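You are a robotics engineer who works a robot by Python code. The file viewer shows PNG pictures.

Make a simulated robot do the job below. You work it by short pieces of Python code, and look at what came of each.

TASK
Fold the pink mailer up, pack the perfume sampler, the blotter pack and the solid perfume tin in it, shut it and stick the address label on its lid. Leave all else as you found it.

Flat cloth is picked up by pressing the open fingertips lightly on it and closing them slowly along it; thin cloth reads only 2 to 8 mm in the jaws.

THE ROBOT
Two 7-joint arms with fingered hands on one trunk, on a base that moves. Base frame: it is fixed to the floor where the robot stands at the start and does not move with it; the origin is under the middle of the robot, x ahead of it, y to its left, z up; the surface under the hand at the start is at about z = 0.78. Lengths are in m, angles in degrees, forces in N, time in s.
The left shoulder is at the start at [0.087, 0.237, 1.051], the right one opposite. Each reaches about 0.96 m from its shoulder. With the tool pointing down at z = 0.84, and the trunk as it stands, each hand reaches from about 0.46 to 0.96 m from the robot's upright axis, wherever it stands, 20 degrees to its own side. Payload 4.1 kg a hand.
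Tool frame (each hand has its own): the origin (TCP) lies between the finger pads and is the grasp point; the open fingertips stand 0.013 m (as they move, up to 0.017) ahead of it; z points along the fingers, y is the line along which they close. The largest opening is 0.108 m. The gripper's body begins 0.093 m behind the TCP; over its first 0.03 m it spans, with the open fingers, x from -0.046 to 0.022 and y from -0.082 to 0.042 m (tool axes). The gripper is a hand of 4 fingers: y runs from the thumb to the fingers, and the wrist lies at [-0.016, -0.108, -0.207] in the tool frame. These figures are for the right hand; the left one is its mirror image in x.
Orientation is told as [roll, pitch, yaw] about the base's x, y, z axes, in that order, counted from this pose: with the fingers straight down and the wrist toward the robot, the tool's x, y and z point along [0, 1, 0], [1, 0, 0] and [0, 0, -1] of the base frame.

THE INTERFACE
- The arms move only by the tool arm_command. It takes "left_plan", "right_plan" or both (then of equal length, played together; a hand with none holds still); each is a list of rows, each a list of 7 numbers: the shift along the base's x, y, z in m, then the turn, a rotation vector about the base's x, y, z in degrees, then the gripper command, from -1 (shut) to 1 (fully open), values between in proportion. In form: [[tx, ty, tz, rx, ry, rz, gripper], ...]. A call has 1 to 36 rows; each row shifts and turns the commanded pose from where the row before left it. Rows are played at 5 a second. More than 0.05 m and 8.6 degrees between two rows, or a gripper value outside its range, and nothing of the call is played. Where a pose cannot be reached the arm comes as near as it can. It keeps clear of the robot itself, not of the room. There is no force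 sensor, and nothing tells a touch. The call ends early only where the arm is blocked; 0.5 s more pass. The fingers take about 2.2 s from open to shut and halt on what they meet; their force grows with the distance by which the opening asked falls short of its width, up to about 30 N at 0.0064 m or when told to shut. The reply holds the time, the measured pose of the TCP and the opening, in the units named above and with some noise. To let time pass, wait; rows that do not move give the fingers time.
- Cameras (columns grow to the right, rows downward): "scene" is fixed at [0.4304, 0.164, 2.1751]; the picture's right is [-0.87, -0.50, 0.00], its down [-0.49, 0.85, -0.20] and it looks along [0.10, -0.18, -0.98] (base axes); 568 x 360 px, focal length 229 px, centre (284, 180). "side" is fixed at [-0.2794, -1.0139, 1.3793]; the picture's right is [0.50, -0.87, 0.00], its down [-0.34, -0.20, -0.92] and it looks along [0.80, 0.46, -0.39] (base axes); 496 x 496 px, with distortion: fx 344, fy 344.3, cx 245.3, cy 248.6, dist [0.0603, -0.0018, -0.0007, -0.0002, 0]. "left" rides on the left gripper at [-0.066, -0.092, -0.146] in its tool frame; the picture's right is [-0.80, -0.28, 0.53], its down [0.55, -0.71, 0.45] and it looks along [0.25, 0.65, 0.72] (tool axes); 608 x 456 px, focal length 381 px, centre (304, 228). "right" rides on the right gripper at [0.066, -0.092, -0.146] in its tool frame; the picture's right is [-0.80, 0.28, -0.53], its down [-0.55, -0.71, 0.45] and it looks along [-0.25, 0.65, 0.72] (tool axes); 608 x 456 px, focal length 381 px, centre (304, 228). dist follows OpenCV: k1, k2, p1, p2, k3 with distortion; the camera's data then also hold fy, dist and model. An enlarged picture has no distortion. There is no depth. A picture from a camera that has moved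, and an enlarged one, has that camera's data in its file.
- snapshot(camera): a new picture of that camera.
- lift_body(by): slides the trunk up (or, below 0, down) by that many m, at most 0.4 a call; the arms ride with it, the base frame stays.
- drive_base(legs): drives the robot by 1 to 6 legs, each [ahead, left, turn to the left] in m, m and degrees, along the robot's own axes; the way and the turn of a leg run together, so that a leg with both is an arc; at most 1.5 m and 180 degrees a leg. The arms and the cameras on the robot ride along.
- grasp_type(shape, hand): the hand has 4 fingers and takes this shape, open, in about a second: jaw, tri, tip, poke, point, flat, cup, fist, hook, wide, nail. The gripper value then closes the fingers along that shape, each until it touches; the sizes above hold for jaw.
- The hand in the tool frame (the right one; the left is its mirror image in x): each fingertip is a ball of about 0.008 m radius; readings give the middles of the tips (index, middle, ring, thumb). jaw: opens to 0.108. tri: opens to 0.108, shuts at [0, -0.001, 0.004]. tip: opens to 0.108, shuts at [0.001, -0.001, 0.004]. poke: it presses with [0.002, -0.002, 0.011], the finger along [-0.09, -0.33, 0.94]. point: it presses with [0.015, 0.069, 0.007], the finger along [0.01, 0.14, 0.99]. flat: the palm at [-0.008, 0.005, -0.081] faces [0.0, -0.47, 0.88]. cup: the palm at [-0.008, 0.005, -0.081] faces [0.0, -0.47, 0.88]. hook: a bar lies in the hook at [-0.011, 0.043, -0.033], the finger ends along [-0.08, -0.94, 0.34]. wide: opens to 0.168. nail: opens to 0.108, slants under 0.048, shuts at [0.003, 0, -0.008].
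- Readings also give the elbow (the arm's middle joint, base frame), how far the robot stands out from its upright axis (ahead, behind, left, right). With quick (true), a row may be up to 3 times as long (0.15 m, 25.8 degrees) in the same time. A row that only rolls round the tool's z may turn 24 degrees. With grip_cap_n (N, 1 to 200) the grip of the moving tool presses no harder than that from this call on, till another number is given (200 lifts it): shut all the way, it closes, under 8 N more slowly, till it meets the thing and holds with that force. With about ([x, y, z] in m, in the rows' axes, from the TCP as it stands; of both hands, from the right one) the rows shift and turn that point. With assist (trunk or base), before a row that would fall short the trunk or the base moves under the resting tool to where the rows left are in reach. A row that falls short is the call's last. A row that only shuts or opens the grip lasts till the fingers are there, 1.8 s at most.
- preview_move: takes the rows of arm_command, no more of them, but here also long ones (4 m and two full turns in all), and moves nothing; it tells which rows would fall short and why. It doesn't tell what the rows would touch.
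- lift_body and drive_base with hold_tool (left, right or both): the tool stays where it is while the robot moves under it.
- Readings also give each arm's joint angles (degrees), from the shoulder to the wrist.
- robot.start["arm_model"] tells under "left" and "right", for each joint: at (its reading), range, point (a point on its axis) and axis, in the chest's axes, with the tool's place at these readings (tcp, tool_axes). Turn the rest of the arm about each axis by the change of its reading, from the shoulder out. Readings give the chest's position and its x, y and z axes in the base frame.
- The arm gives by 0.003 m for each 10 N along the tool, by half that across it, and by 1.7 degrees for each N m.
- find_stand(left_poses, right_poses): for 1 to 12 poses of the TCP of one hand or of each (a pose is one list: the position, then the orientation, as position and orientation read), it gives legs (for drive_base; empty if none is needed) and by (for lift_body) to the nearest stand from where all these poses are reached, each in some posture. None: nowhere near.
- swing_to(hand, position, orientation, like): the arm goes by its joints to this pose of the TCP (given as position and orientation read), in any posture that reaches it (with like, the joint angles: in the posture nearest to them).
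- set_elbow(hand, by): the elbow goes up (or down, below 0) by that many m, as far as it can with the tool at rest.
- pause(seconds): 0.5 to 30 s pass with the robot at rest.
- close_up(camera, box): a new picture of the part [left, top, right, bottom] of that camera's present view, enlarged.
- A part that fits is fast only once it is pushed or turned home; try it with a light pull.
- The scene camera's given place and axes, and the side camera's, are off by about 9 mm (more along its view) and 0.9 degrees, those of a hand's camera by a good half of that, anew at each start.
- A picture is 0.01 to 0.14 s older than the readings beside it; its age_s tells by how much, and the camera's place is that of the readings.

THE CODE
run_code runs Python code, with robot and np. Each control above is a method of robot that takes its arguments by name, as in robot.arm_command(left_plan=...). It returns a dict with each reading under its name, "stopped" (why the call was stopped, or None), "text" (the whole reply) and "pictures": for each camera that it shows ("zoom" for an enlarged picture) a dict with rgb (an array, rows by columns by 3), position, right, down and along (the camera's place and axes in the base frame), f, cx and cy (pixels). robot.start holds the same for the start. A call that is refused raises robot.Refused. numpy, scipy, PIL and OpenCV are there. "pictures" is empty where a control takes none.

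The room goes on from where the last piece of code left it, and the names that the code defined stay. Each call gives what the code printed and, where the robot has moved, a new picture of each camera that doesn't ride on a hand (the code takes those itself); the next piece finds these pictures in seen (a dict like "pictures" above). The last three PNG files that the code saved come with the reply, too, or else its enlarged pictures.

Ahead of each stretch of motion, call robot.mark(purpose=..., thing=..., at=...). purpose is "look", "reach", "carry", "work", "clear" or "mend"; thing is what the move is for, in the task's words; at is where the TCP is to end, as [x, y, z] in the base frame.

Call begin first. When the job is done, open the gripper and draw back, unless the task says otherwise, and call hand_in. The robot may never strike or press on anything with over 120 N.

Request:
begin()

```text
The code runs in /workdir/runs/start0.
time: 0.0
left_position: [0.6284, 0.2755, 0.945]
left_orientation: [0.0, 0.1, -0.1]
left_grip_width: 0.1079
left_shape: jaw
left_fingertips: [[-0.0087, 0.0612, 0.0036], [0.0104, 0.0616, 0.0032], [0.0282, 0.0619, -0.0009], [0.0071, -0.0612, 0.0024]]
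left_joint angles: [50.8, 57.3, -25.5, 124.0, 55.1, -101.3, 56.0]
left_elbow: [0.3407, 0.5132, 0.9609]
right_position: [0.5767, -0.2704, 1.0103]
right_orientation: [0.1, 0.2, 0.0]
right_grip_width: 0.1076
right_shape: jaw
right_fingertips: [[0.0091, 0.0609, 0.004], [-0.01, 0.0621, 0.004], [-0.0287, 0.0619, -0.0002], [-0.0068, -0.0609, 0.0016]]
right_joint angles: [66.8, 73.1, -30.4, 109.6, -106.1, 94.0, -134.0]
right_elbow: [0.309, -0.5513, 1.0837]
trunk travel left (down, up): [-0.55, 0.39]
robot x, y, heading: [-0.0006, -0.0004, 0.3]
stands out: [0.711, 0.289, 0.593, 0.63]
chest position: [0.0044, 0.0008, 1.0417]
chest axes: [[1.0, 0.0, -0.004], [0.0, 1.0, 0.0002], [0.004, -0.0002, 1.0]]
at 0 s; pictures: scene, side
```

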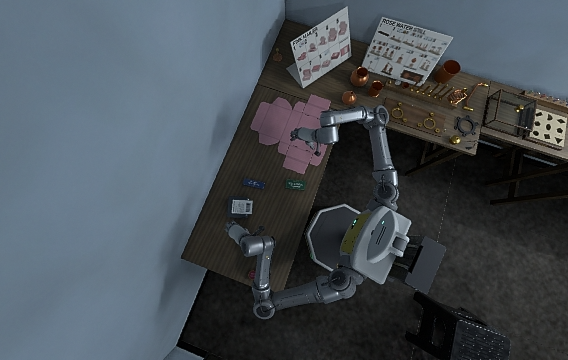

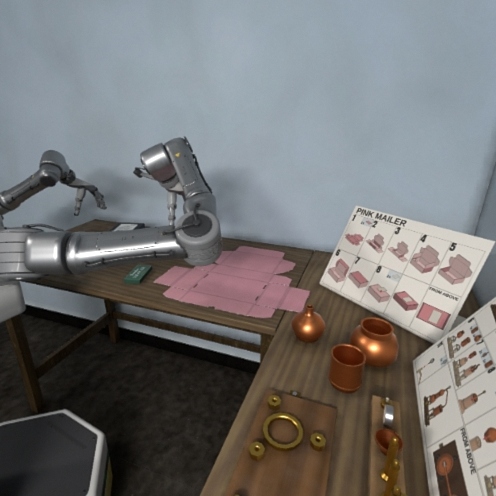

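```python
from PIL import Image
import json
print(robot.start.keys())
print(robot.start['text'])
def sv(p,name):
    Image.fromarray(np.asarray(p['rgb']).astype(np.uint8)).save(name)
r=robot.close_up(camera='side',box=[320,195,496,345]); sv(r['pictures']['zoom'],'a.png'); print(r['pictures']['zoom']['rgb'].shape)
r=robot.close_up(camera='scene',box=[240,85,345,185]); sv(r['pictures']['zoom'],'b.png')
r=robot.close_up(camera='scene',box=[205,165,325,295]); sv(r['pictures']['zoom'],'c.png')
```

```text
dict_keys(['stopped', 'text', 'time', 'left_position', 'left_orientation', 'left_grip_width', 'left_shape', 'left_fingertips', 'left_joint angles', 'left_elbow', 'right_position', 'right_orientation', 'right_grip_width', 'right_shape', 'right_fingertips', 'right_joint angles', 'right_elbow', 'trunk travel left (down, up)', 'robot x, y, heading', 'stands out', 'chest position', 'chest axes', 'pictures', 'arm_model'])
time: 0.0
left_position: [0.6284, 0.2755, 0.945]
left_orientation: [0.0, 0.1, -0.1]
left_grip_width: 0.1079
left_shape: jaw
left_fingertips: [[-0.0087, 0.0612, 0.0036], [0.0104, 0.0616, 0.0032], [0.0282, 0.0619, -0.0009], [0.0071, -0.0612, 0.0024]]
left_joint angles: [50.8, 57.3, -25.5, 124.0, 55.1, -101.3, 56.0]
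left_elbow: [0.3407, 0.5132, 0.9609]
right_position: [0.5767, -0.2704, 1.0103]
right_orientation: [0.1, 0.2, 0.0]
right_grip_width: 0.1076
right_shape: jaw
right_fingertips: [[0.0091, 0.0609, 0.004], [-0.01, 0.0621, 0.004], [-0.0287, 0.0619, -0.0002], [-0.0068, -0.0609, 0.0016]]
right_joint angles: [66.8, 73.1, -30.4, 109.6, -106.1, 94.0, -134.0]
right_elbow: [0.309, -0.5513, 1.0837]
trunk travel left (down, up): [-0.55, 0.39]
robot x, y, heading: [-0.0006, -0.0004, 0.3]
stands out: [0.711, 0.289, 0.593, 0.63]
chest position: [0.0044, 0.0008, 1.0417]
chest axes: [[1.0, 0.0, -0.004], [0.0, 1.0, 0.0002], [0.004, -0.0002, 1.0]]
(496, 496, 3)
at 0 s; pictures: a.png, b.png, c.png
```

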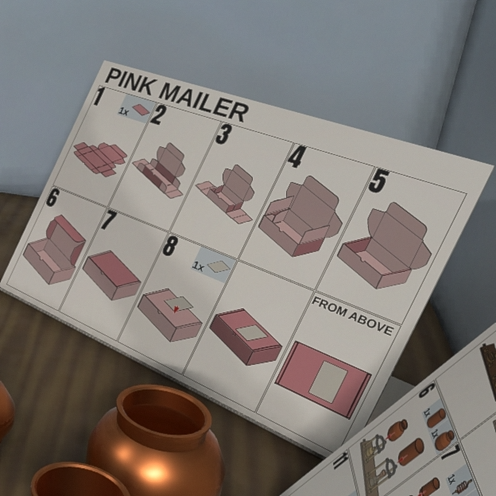

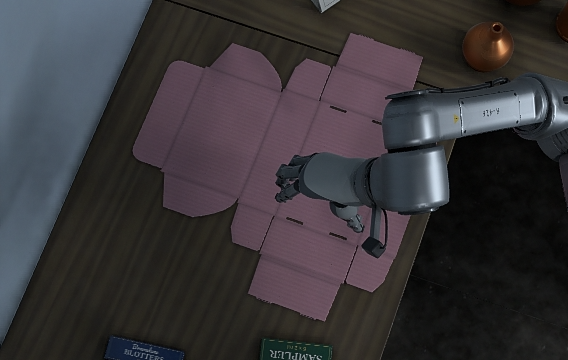

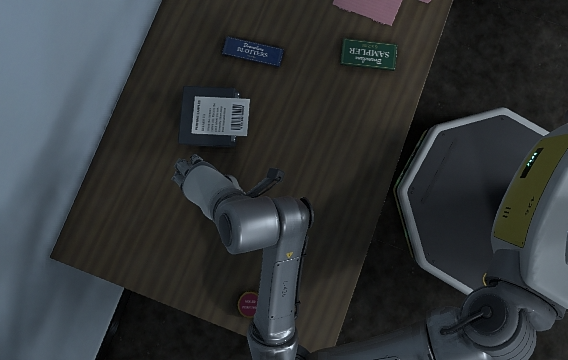

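```python
def zoom(cam,box,name=None,scale=1):
    r=robot.close_up(camera=cam,box=box); p=r['pictures']['zoom']
    if name:
        im=Image.fromarray(np.asarray(p['rgb']).astype(np.uint8))
        if scale!=1: im=im.resize((int(im.width*scale),int(im.height*scale)),Image.LANCZOS)
        im.save(name)
    return p
zoom('side',[340,218,415,293],'a.png',2)
zoom('side',[400,235,480,315],'b.png',2)
zoom('side',[322,255,402,335],'c.png',2)
```

```text
at 0 s; pictures: a.png, b.png, c.png
```

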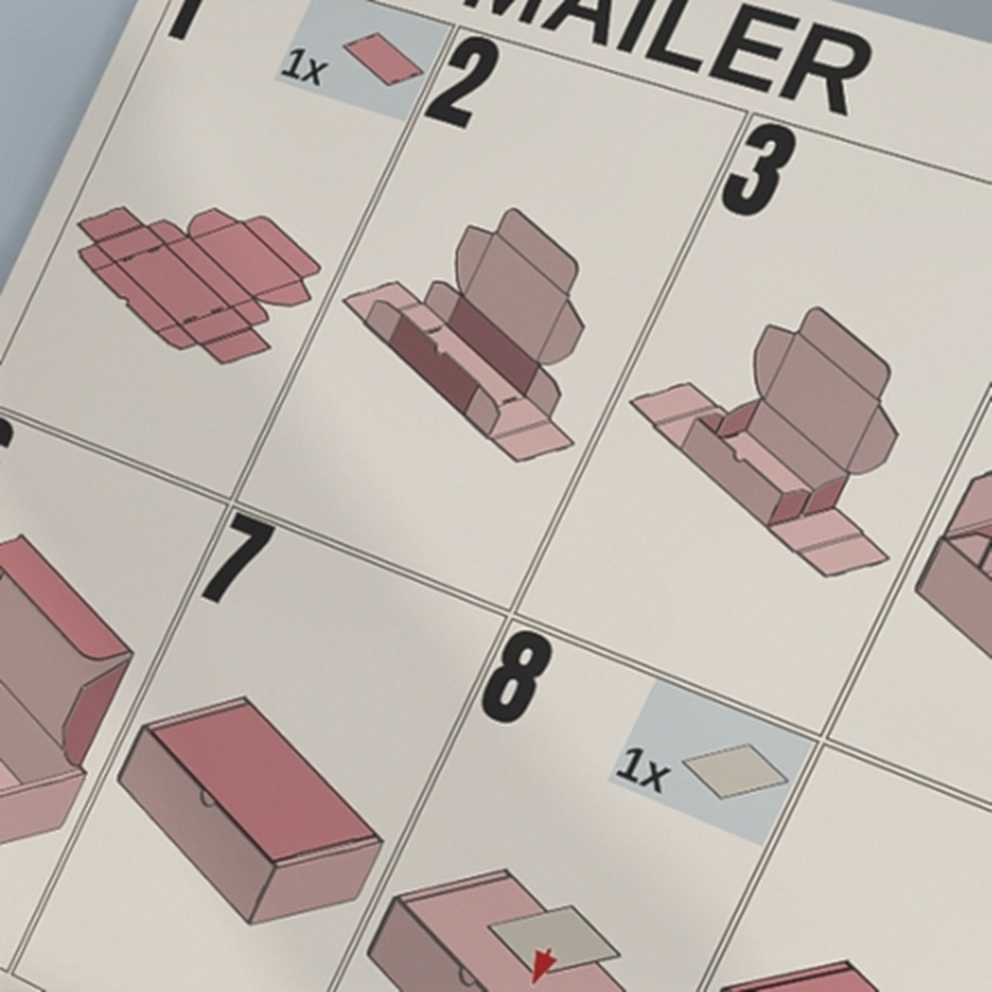

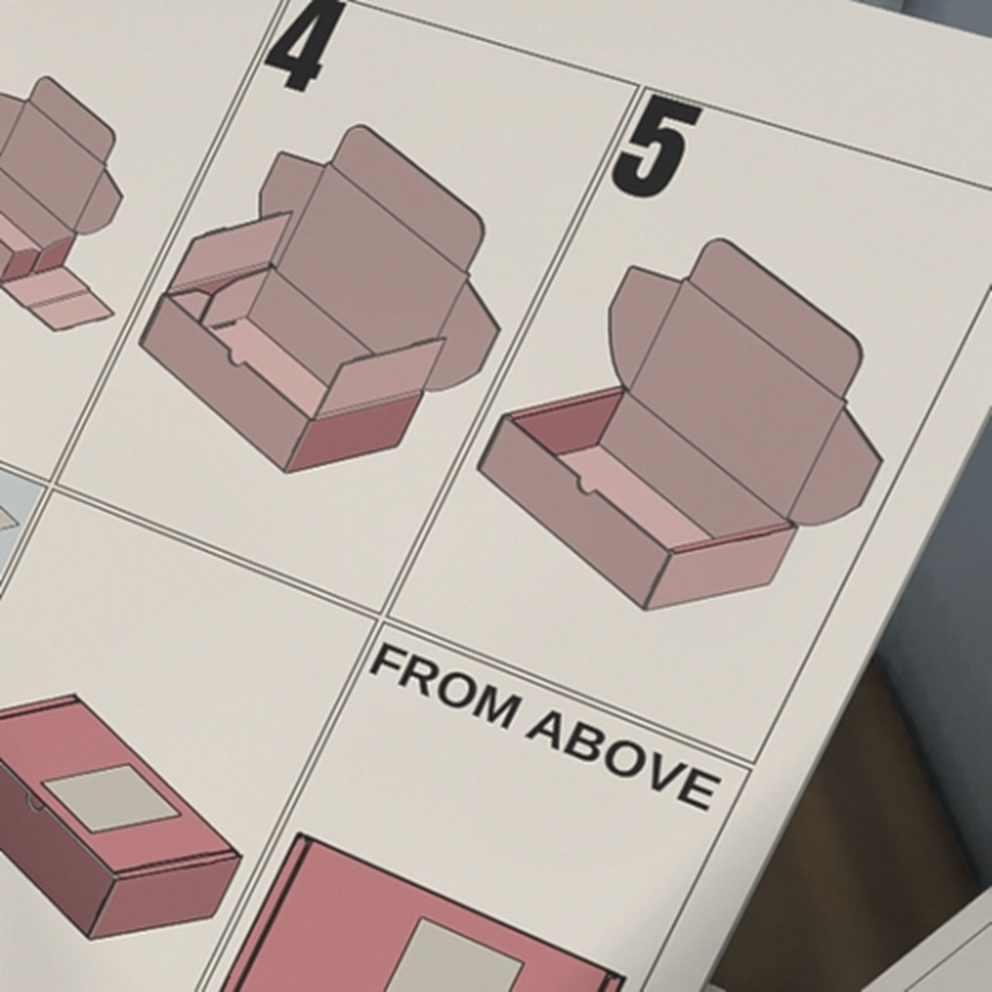

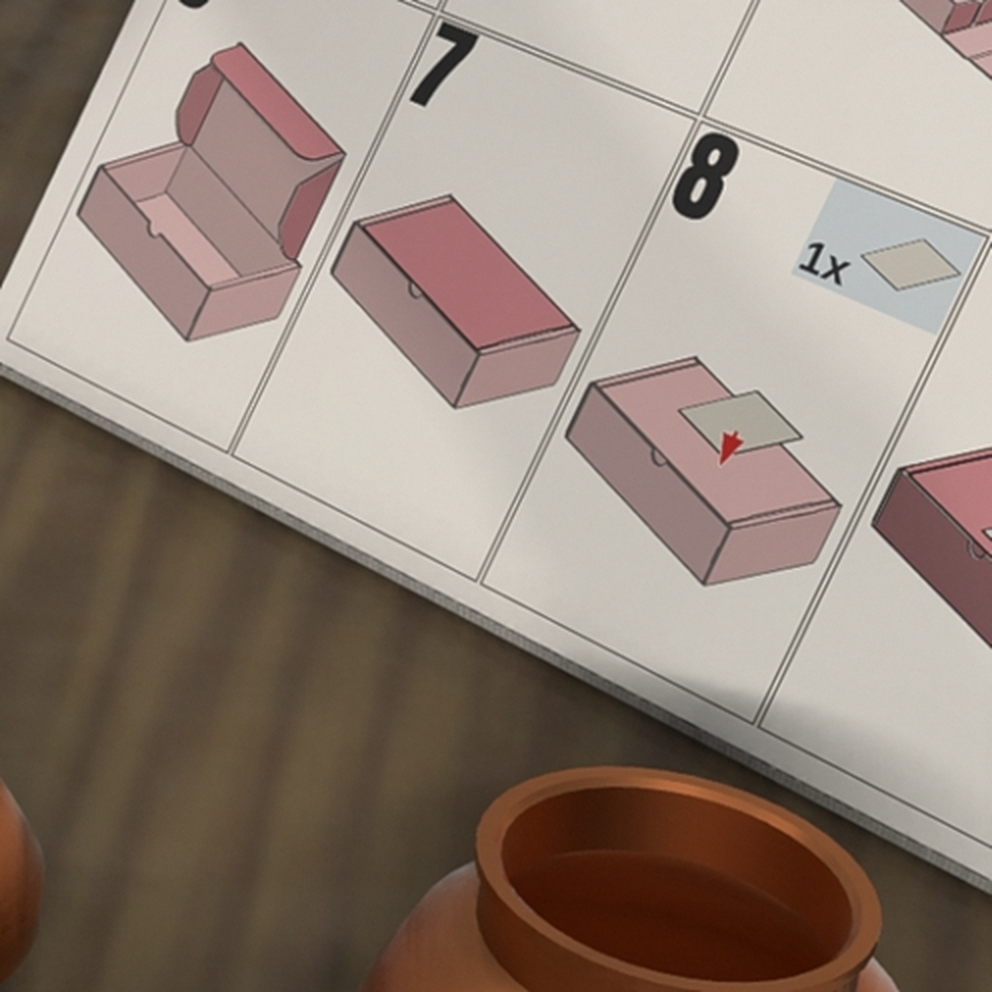

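```python
def snap(cam,name=None,scale=1):
    r=robot.snapshot(camera=cam); p=r['pictures'][cam]
    if name:
        im=Image.fromarray(np.asarray(p['rgb']).astype(np.uint8))
        if scale!=1: im=im.resize((int(im.width*scale),int(im.height*scale)),Image.LANCZOS)
        im.save(name)
    return p
L0=snap('left','a.png',1.5); R0=snap('right','b.png',1.5)
S0=zoom('side',[150,210,320,380],'c.png',2)
for p in (L0,R0,S0): print({k:v for k,v in p.items() if k!='rgb'})
print({k:v for k,v in robot.start['pictures']['scene'].items() if k!='rgb'})
print({k:v for k,v in robot.start['pictures']['side'].items() if k!='rgb'})
print(robot.start['arm_model'])
```

```text
{'position': array([0.536 , 0.2101, 1.0897]), 'right': array([-0.2816, -0.7979, -0.5329]), 'down': array([-0.7078,  0.5478, -0.4461]), 'along': array([ 0.6479,  0.2515, -0.719 ]), 'f': 381.2, 'cx': 304.0, 'cy': 228.0, 'age_s': 0.133}
{'position': array([ 0.4847, -0.2054,  1.1587]), 'right': array([ 0.2845, -0.7975,  0.5321]), 'down': array([-0.7062, -0.5496, -0.4463]), 'along': array([ 0.6484, -0.2488, -0.7195]), 'f': 381.2, 'cx': 304.0, 'cy': 228.0, 'age_s': 0.115}
{'position': array([-0.2794, -1.0139,  1.3793]), 'right': array([ 0.5012, -0.8653,  0.    ]), 'down': array([-0.3397, -0.1968, -0.9197]), 'along': array([ 0.7959,  0.461 , -0.3926]), 'f': 1008.6, 'cx': 277.7, 'cy': 113.5, 'age_s': 0.111}
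{'position': array([0.4304, 0.164 , 2.1751]), 'right': array([-0.8662, -0.4997,  0.    ]), 'down': array([-0.4892,  0.848 , -0.204 ]), 'along': array([ 0.102 , -0.1767, -0.979 ]), 'f': 228.7, 'cx': 284.0, 'cy': 180.0, 'age_s': 0.127}
{'position': array([-0.2794, -1.0139,  1.3793]), 'right': array([ 0.5012, -0.8653,  0.    ]), 'down': array([-0.3397, -0.1968, -0.9197]), 'along': array([ 0.7959,  0.461 , -0.3926]), 'f': 344.0, 'cx': 245.3, 'cy': 248.6, 'fy': 344.3, 'dist': array([ 0.0603, -0.0018, -0.0007, -0.0002,  0.    ]), 'model': 'radial', 'age_s': 0.111}
{'left': {'at': [50.8, 57.3, -25.45, 124.01, 55.12, -101.27, 56.04], 'range': [[-66.0, 170.0], [-23.0, 147.0], [-147.0, 147.0], [2.0, 144.0], [-164.0, 164.0], [-115.0, 115.0], [-172.0, 172.0]], 'point': [[0.0658, 0.1658, 0.0005], [0.0827, 0.2371, 0.0082], [0.1509, 0.3242, -0.0227], [0.3347, 0.5126, -0.0819], [0.3976, 0.4383, -0.0302], [0.5118, 0.2923, 0.1122], [0.5452, 0.2923, 0.0685]], 'axis': [[0.0012, -0.9554, -0.2954], [0.6291, -0.2289, 0.7429], [-0.5937, -0.7583, 0.2691], [0.1827, -0.4527, -0.8727], [-0.3175, 0.8129, -0.4882], [-0.6588, -0.5594, -0.503], [-0.6068, -0.0001, 0.7948]], 'slides': [False, False, False, False, False, False, False], 'tcp': [0.6213, 0.2761, -0.0941], 'tool_axes': [[-0.0008, 1.0, -0.0005], [1.0, 0.0008, 0.0063], [0.0063, -0.0005, -1.0]]}, 'right': {'at': [66.83, 73.1, -30.42, 109.63, -106.07, 94.02, -134.0], 'range': [[-66.0, 170.0], [-23.0, 147.0], [-147.0, 147.0], [2.0, 144.0], [-164.0, 164.0], [-115.0, 115.0], [-172.0, 172.0]], 'point': [[0.0658, -0.1655, 0.0006], [0.0858, -0.2352, 0.0133], [0.1449, -0.3335, 0.0175], [0.3058, -0.5487, 0.0436], [0.3824, -0.4934, 0.1004], [0.4591, -0.287, 0.1789], [0.4925, -0.287, 0.1352]], 'axis': [[-0.0012, -0.9553, 0.2957], [-0.3899, -0.2718, -0.8798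], [0.5151, -0.8563, 0.0363], [-0.4608, -0.241, 0.8542], [0.5076, 0.7179, 0.4763], [-0.572, 0.6943, -0.4368], [0.6072, 0.0003, -0.7945]], 'slides': [False, False, False, False, False, False, False], 'tcp': [0.5687, -0.2708, -0.0273], 'tool_axes': [[-0.0006, 1.0, -0.0001], [1.0, 0.0006, 0.0068], [0.0068, -0.0001, -1.0]]}}
at 0 s; pictures: a.png, b.png, c.png
```

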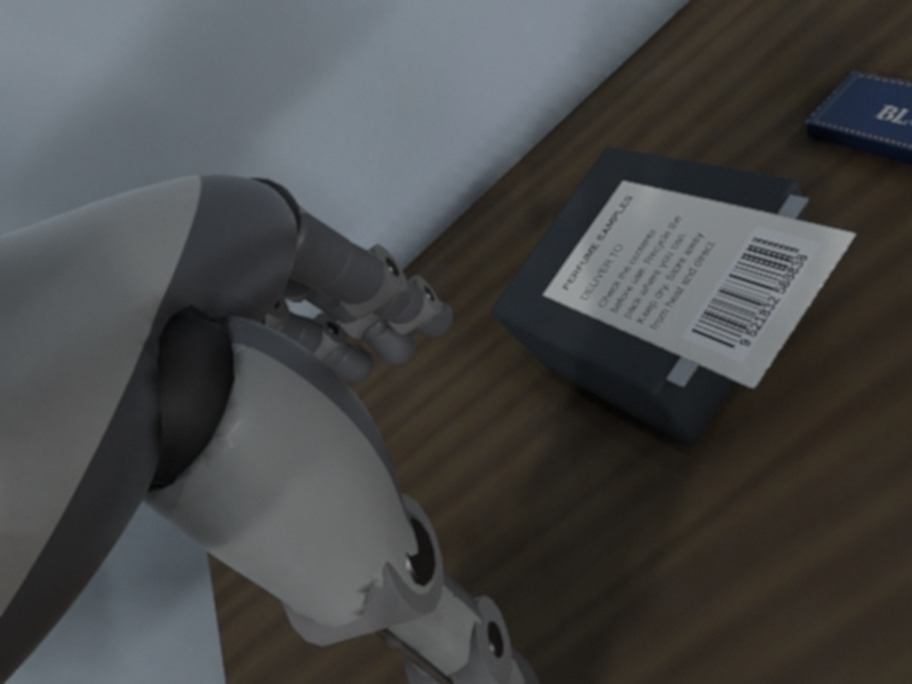

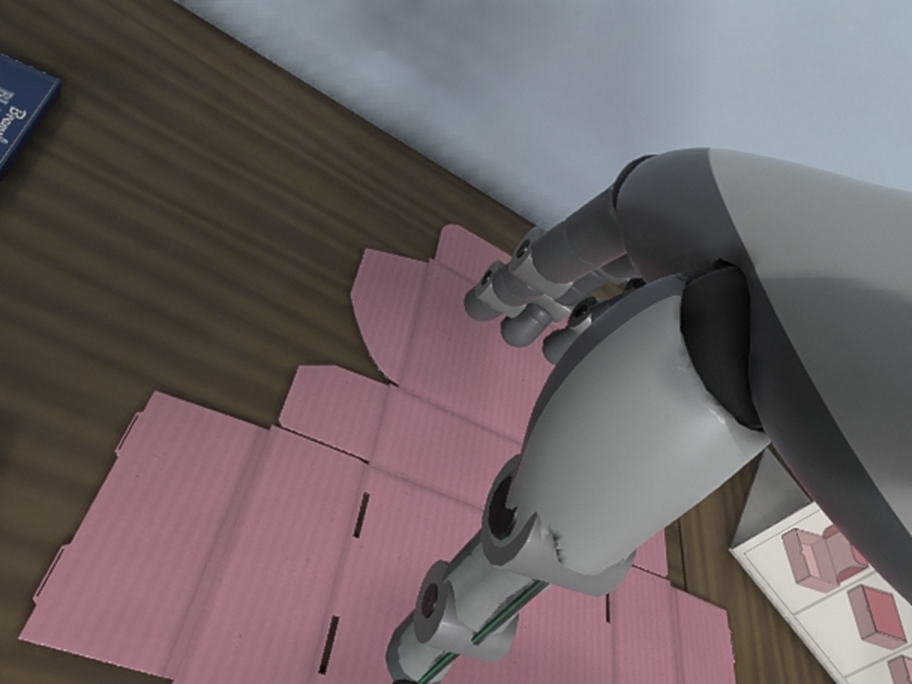

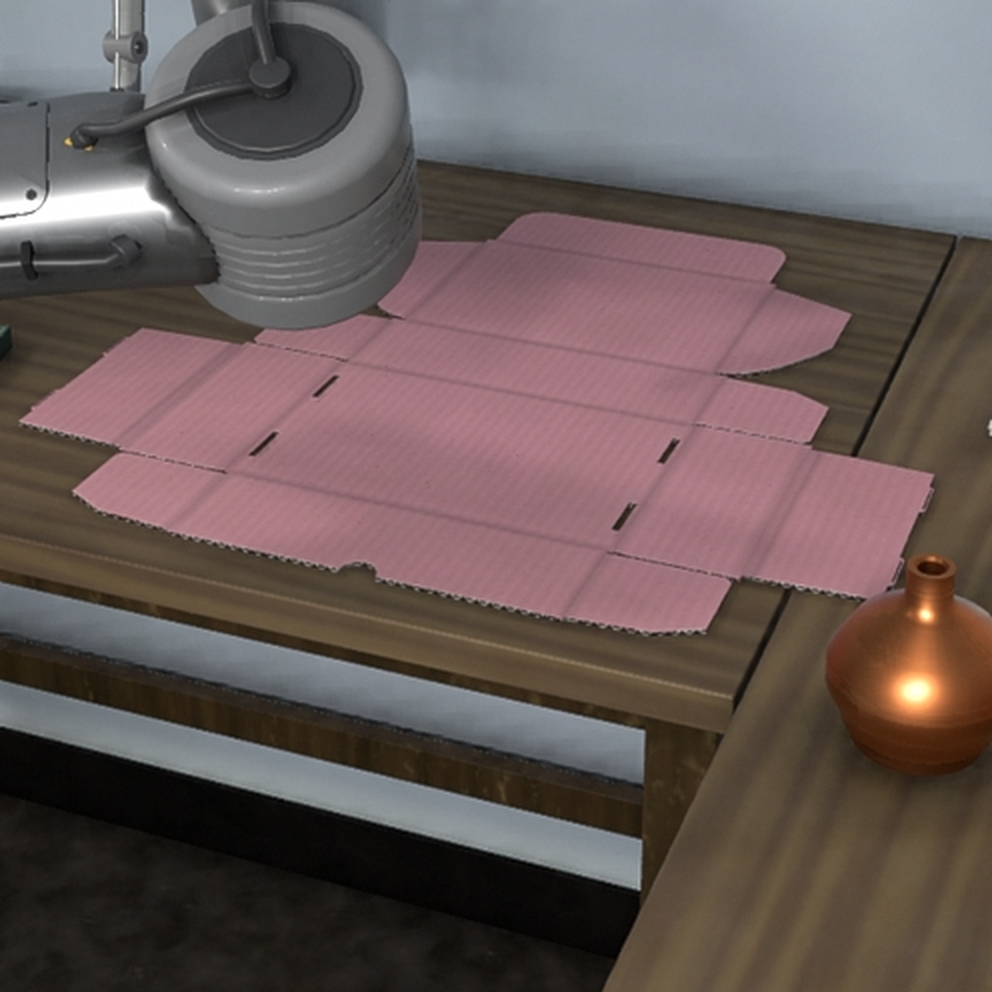

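```python
import cv2
from scipy.spatial.transform import Rotation as Rot
np.set_printoptions(precision=4,suppress=True,linewidth=160)
def proj(p,P):
    P=np.asarray(P,float); d=P-p['position']
    z=d@p['along']; x=d@p['right']/z; y=d@p['down']/z
    if 'dist' in p and p['dist'] is not None:
        k1,k2,p1,p2,k3=p['dist']; r2=x*x+y*y; s=1+k1*r2+k2*r2**2+k3*r2**3
        x,y=x*s+2*p1*x*y+p2*(r2+2*x*x), y*s+p1*(r2+2*y*y)+2*p2*x*y
    return np.stack([p['f']*x+p['cx'],p.get('fy',p['f'])*y+p['cy']],-1)
def ray(p,uv):
    d=p['along']+p['right']*(uv[0]-p['cx'])/p['f']+p['down']*(uv[1]-p['cy'])/p.get('fy',p['f'])
    return d/np.linalg.norm(d)
def onz(p,uv,z):
    d=ray(p,uv); return p['position']+d*(z-p['position'][2])/d[2]
def tri(obs):
    A=np.zeros((3,3));b=np.zeros(3)
    for p,uv in obs:
        d=ray(p,uv);M=np.eye(3)-np.outer(d,d);A+=M;b+=M@p['position']
    X=np.linalg.solve(A,b)
    return X,[np.round(proj(p,X)-np.array(uv),1) for p,uv in obs]
def top(p,xr,yr,z,name=None,res=0.0007,grid=0.05):
    xs=np.arange(xr[1],xr[0],-res); ys=np.arange(yr[1],yr[0],-res)
    X,Y=np.meshgrid(xs,ys,indexing='ij'); P=np.stack([X,Y,np.full_like(X,z)],-1)
    uv=proj(p,P).astype(np.float32)-0.5
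    im=cv2.remap(np.asarray(p['rgb']).astype(np.uint8),uv[...,0],uv[...,1],cv2.INTER_CUBIC)
    im=np.ascontiguousarray(im)
    if grid:
        ov=im.copy()
        for x in np.arange(np.ceil(xr[0]/grid)*grid,xr[1],grid):
            r=int(round((xr[1]-x)/res)); cv2.line(ov,(0,r),(im.shape[1],r),(255,255,0),1); cv2.putText(im,'%.2f'%x,(2,r-2),0,0.4,(255,255,0),1);cv2.putText(ov,'%.2f'%x,(2,r-2),0,0.4,(255,255,0),1)
        for y in np.arange(np.ceil(yr[0]/grid)*grid,yr[1],grid):
            c=int(round((yr[1]-y)/res)); cv2.line(ov,(c,0),(c,im.shape[0]),(255,255,0),1); cv2.putText(im,'%.2f'%y,(c+2,12),0,0.4,(255,255,0),1);cv2.putText(ov,'%.2f'%y,(c+2,12),0,0.4,(255,255,0),1)
        im=cv2.addWeighted(im,0.75,ov,0.25,0)
    if name: Image.fromarray(im).save(name)
    return im
C0=zoom('scene',[235,88,365,178])
top(C0,(0.33,0.93),(-0.62,0.08),0.78,'a.png')
top(S0,(0.33,0.93),(-0.62,0.08),0.78,'b.png')
top(R0,(0.33,0.93),(-0.62,0.08),0.78,'c.png')
```

```text
at 0 s; pictures: a.png, b.png, c.png
```

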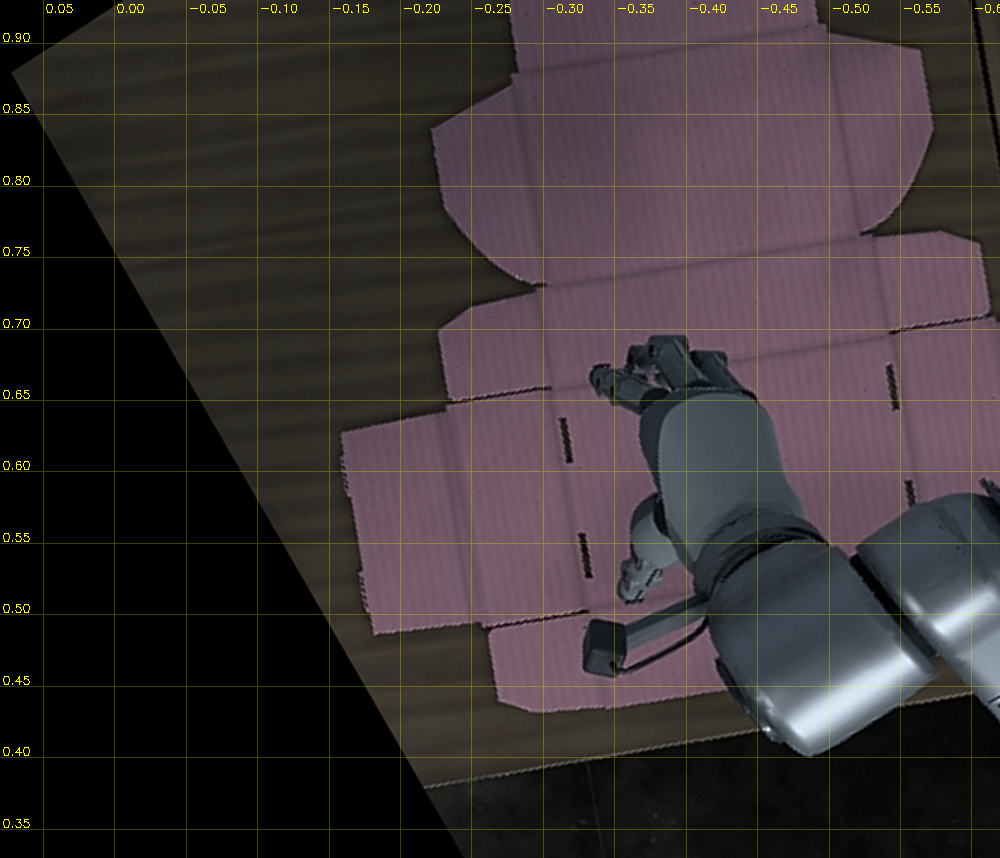

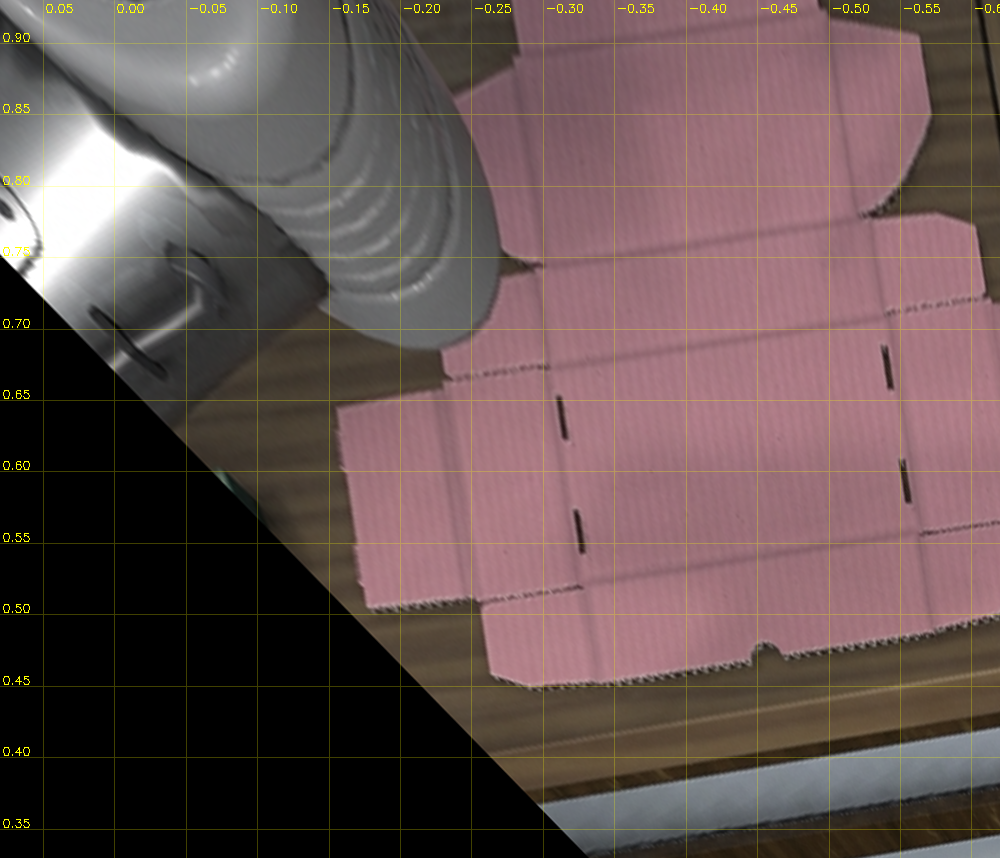

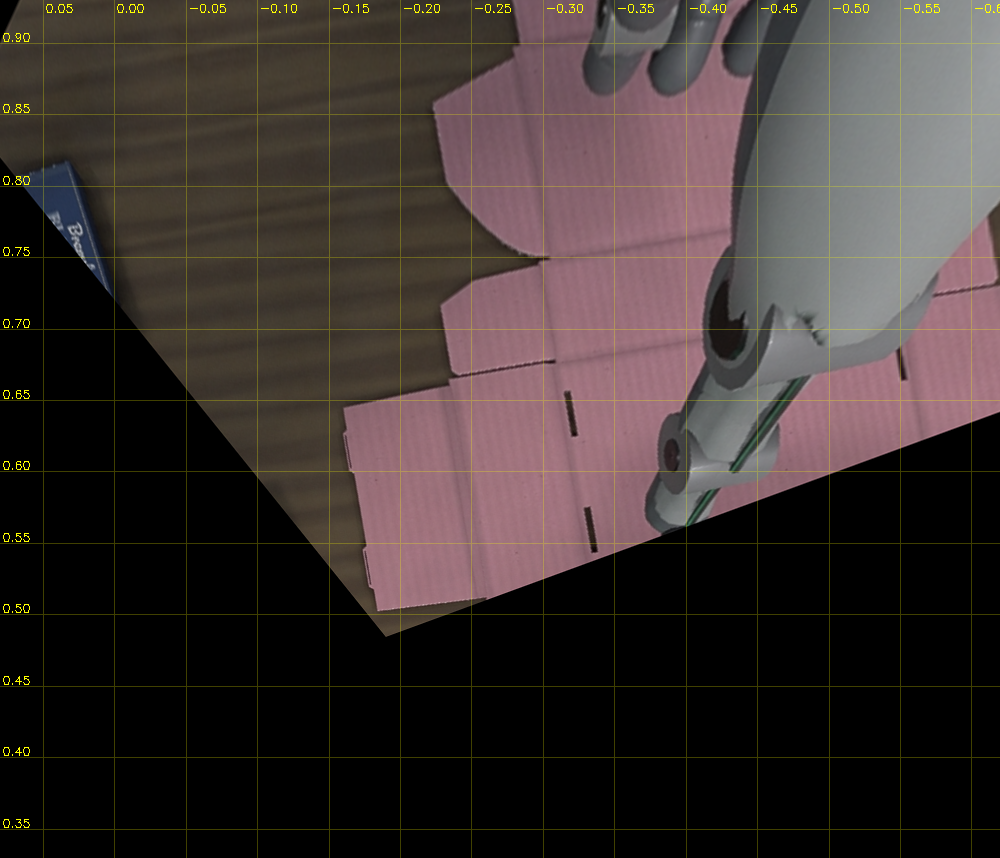

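```python
C1=zoom('scene',[170,20,440,300],'b.png',2)
top(C1,(-0.2,1.2),(-1.2,0.9),0.78,'a.png',res=0.0017,grid=0.1)
zoom('scene',[280,130,460,330],'c.png',2)
```

```text
at 0 s; pictures: b.png, a.png, c.png
```

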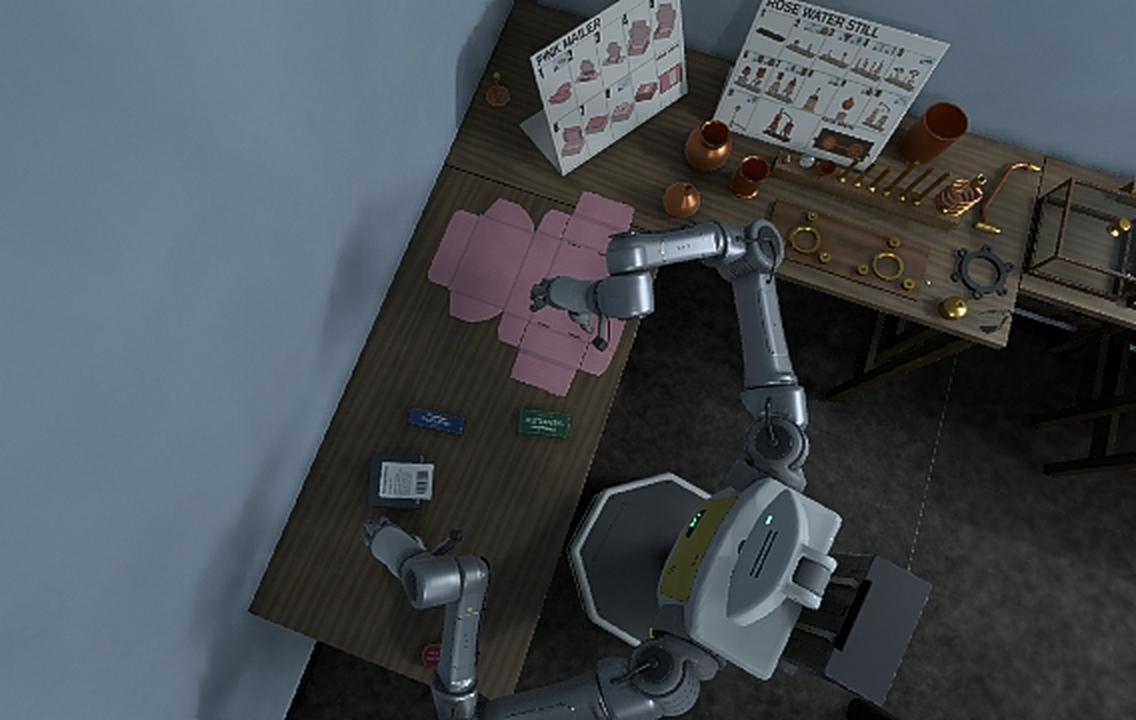

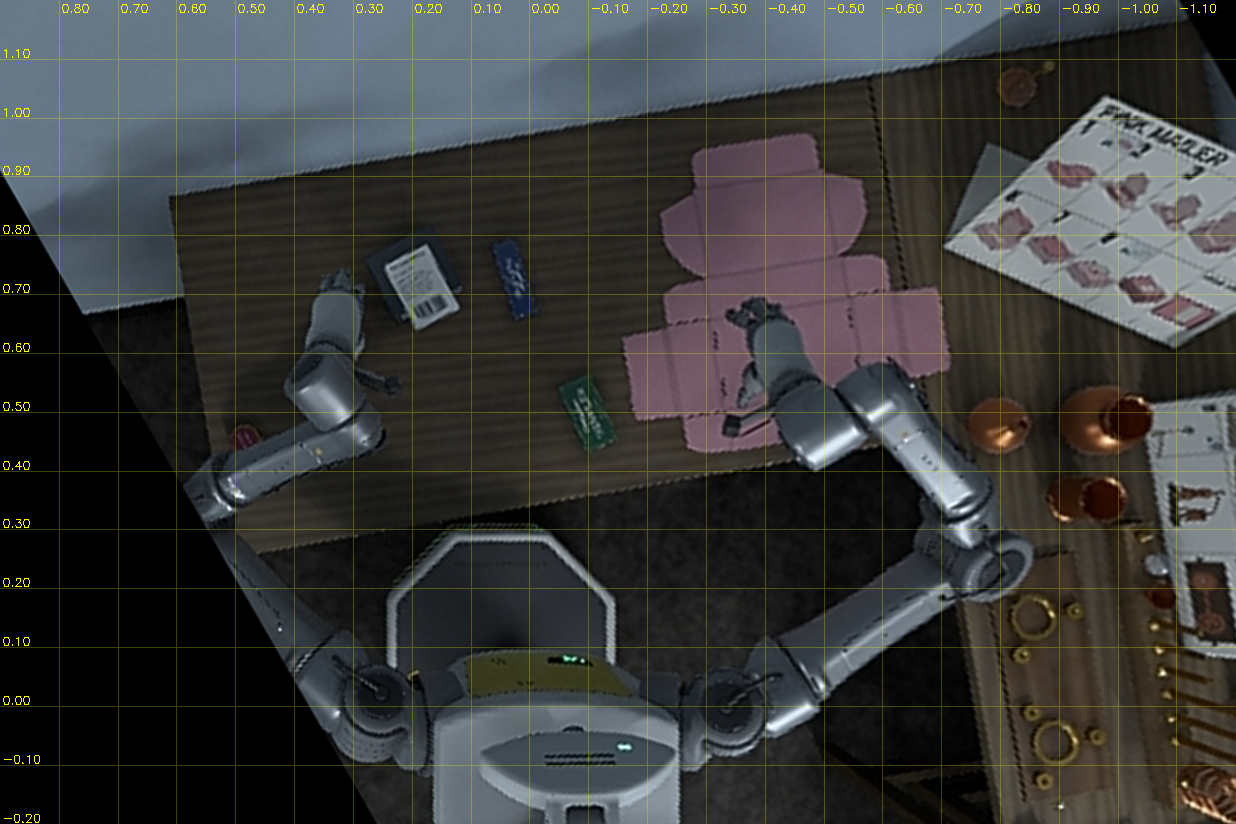

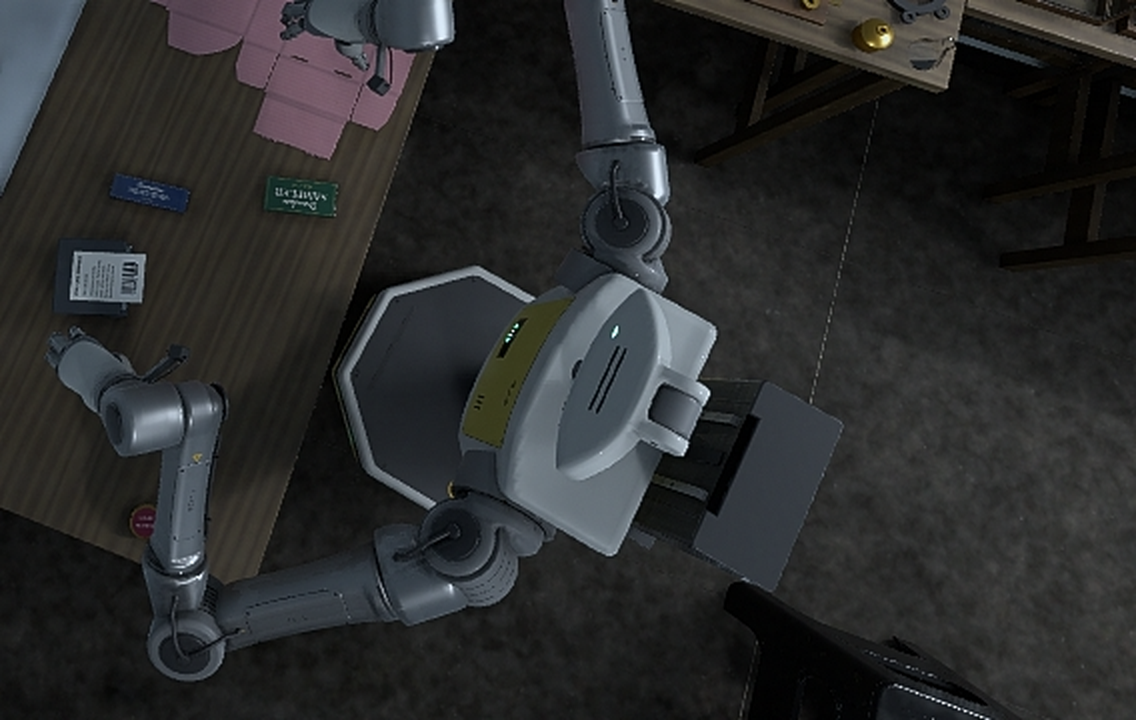

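```python
zoom('side',[150,255,230,335],'a.png',2)
zoom('side',[240,260,320,340],'b.png',2)
zoom('right',[0,230,290,456],'c.png',2)
```

```text
at 0 s; pictures: a.png, b.png, c.png
```

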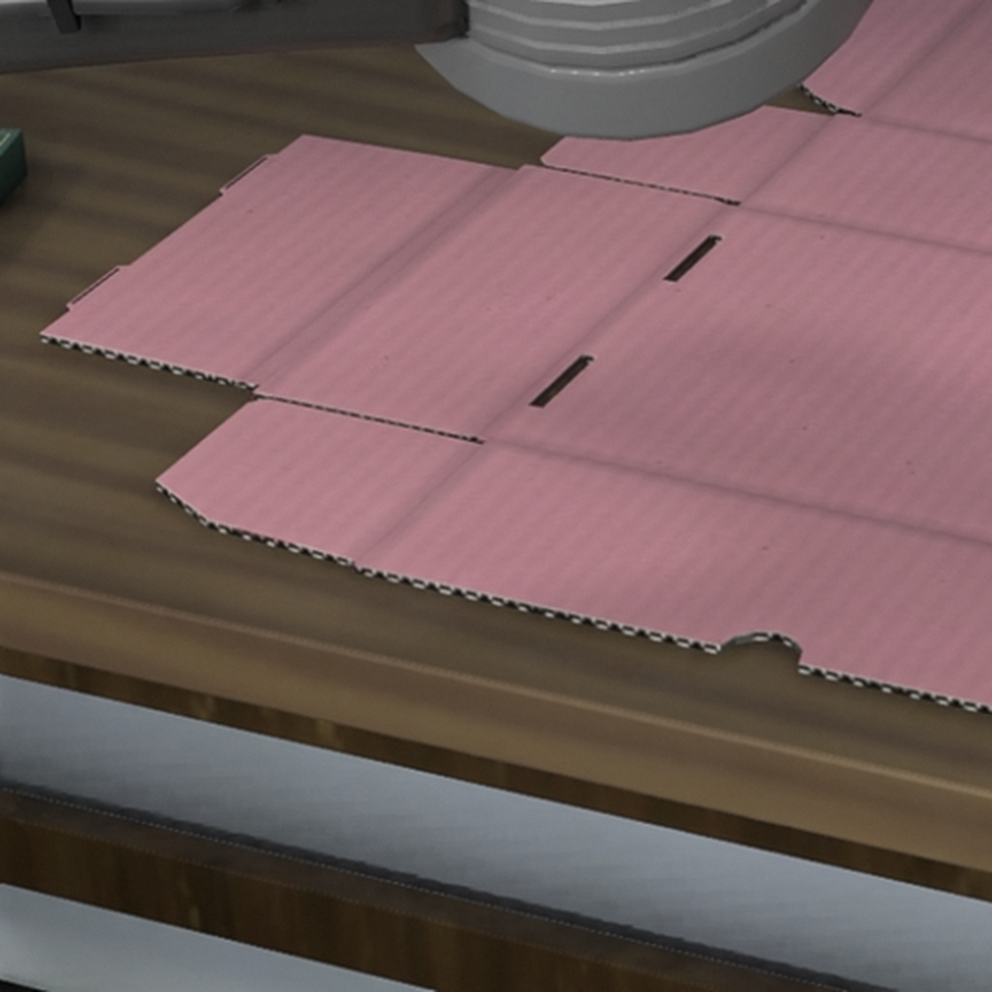

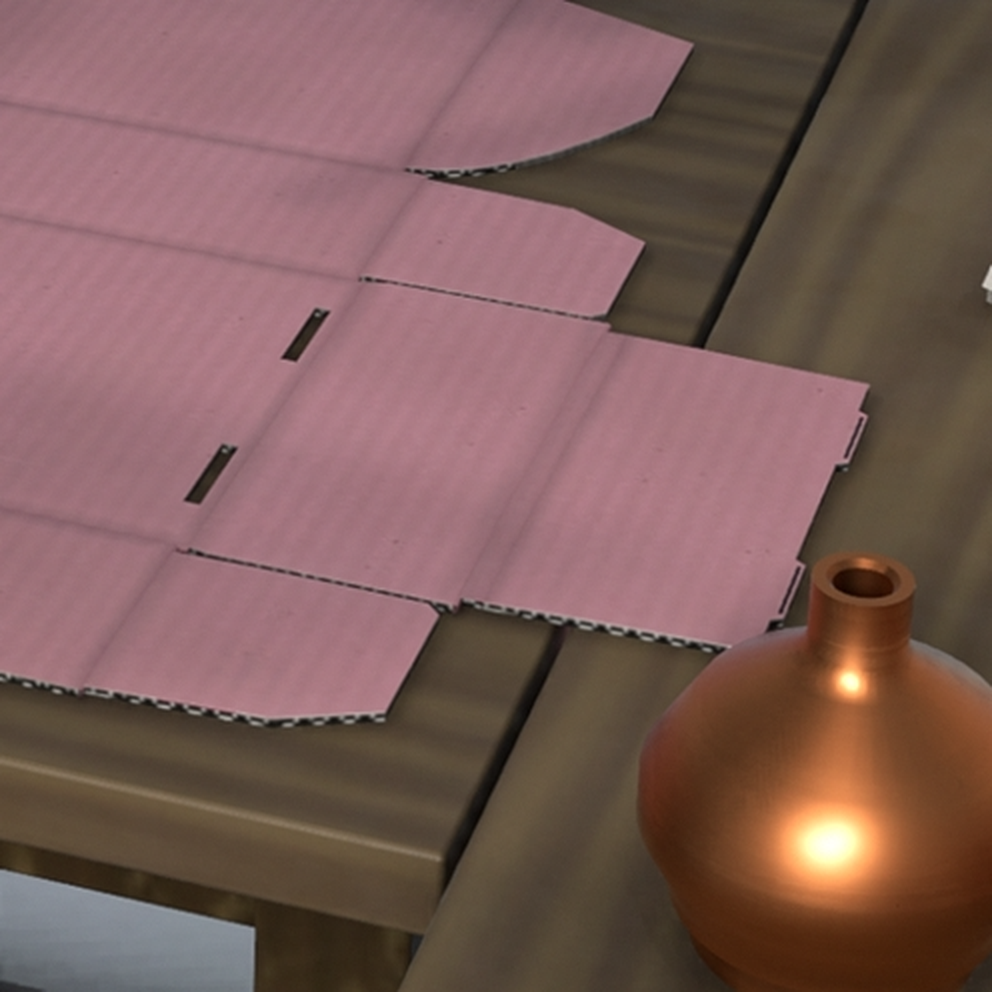

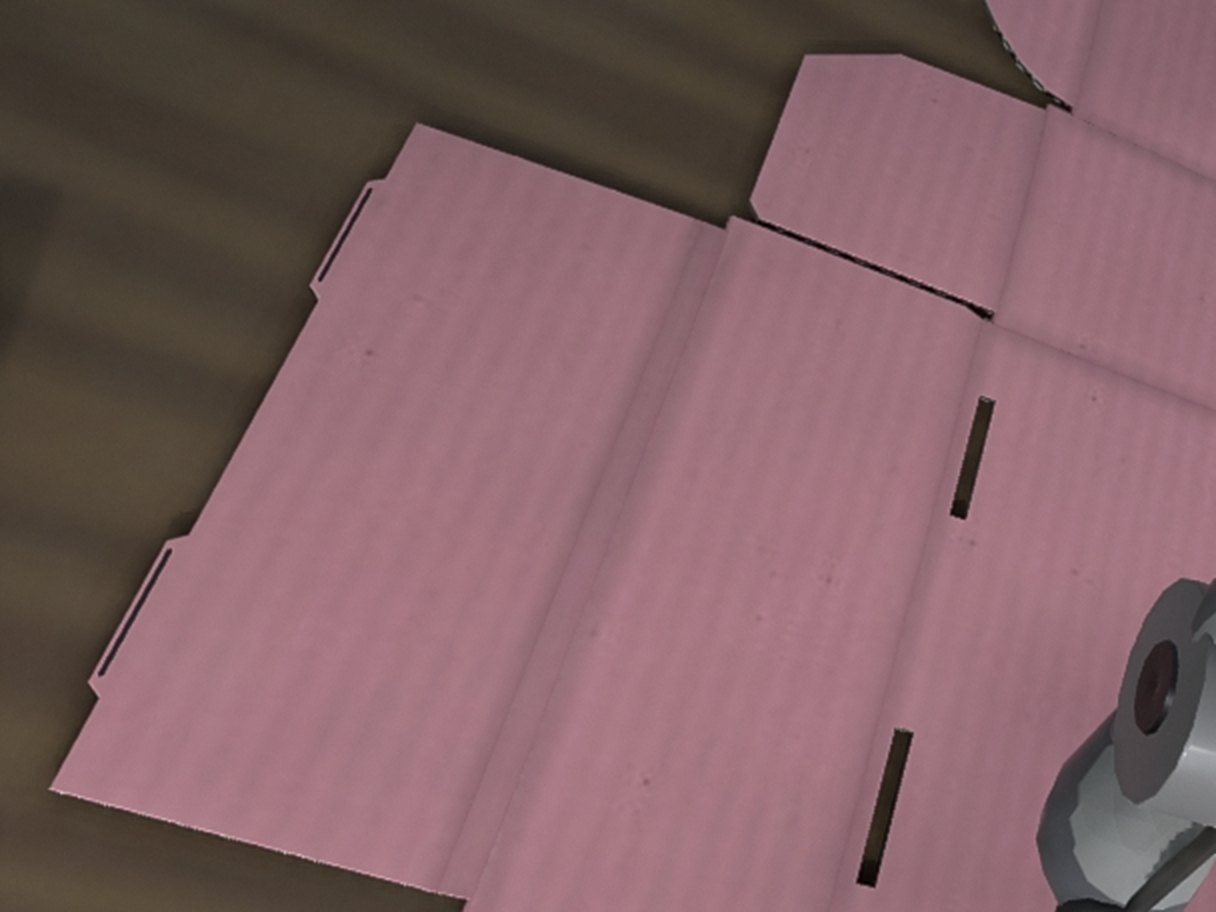

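```python
zoom('right',[295,145,435,250],'a.png',1.5)
zoom('left',[170,155,310,260],'b.png',1.5)
zoom('side',[55,165,135,245],'c.png',2)
```

```text
at 0 s; pictures: a.png, b.png, c.png
```

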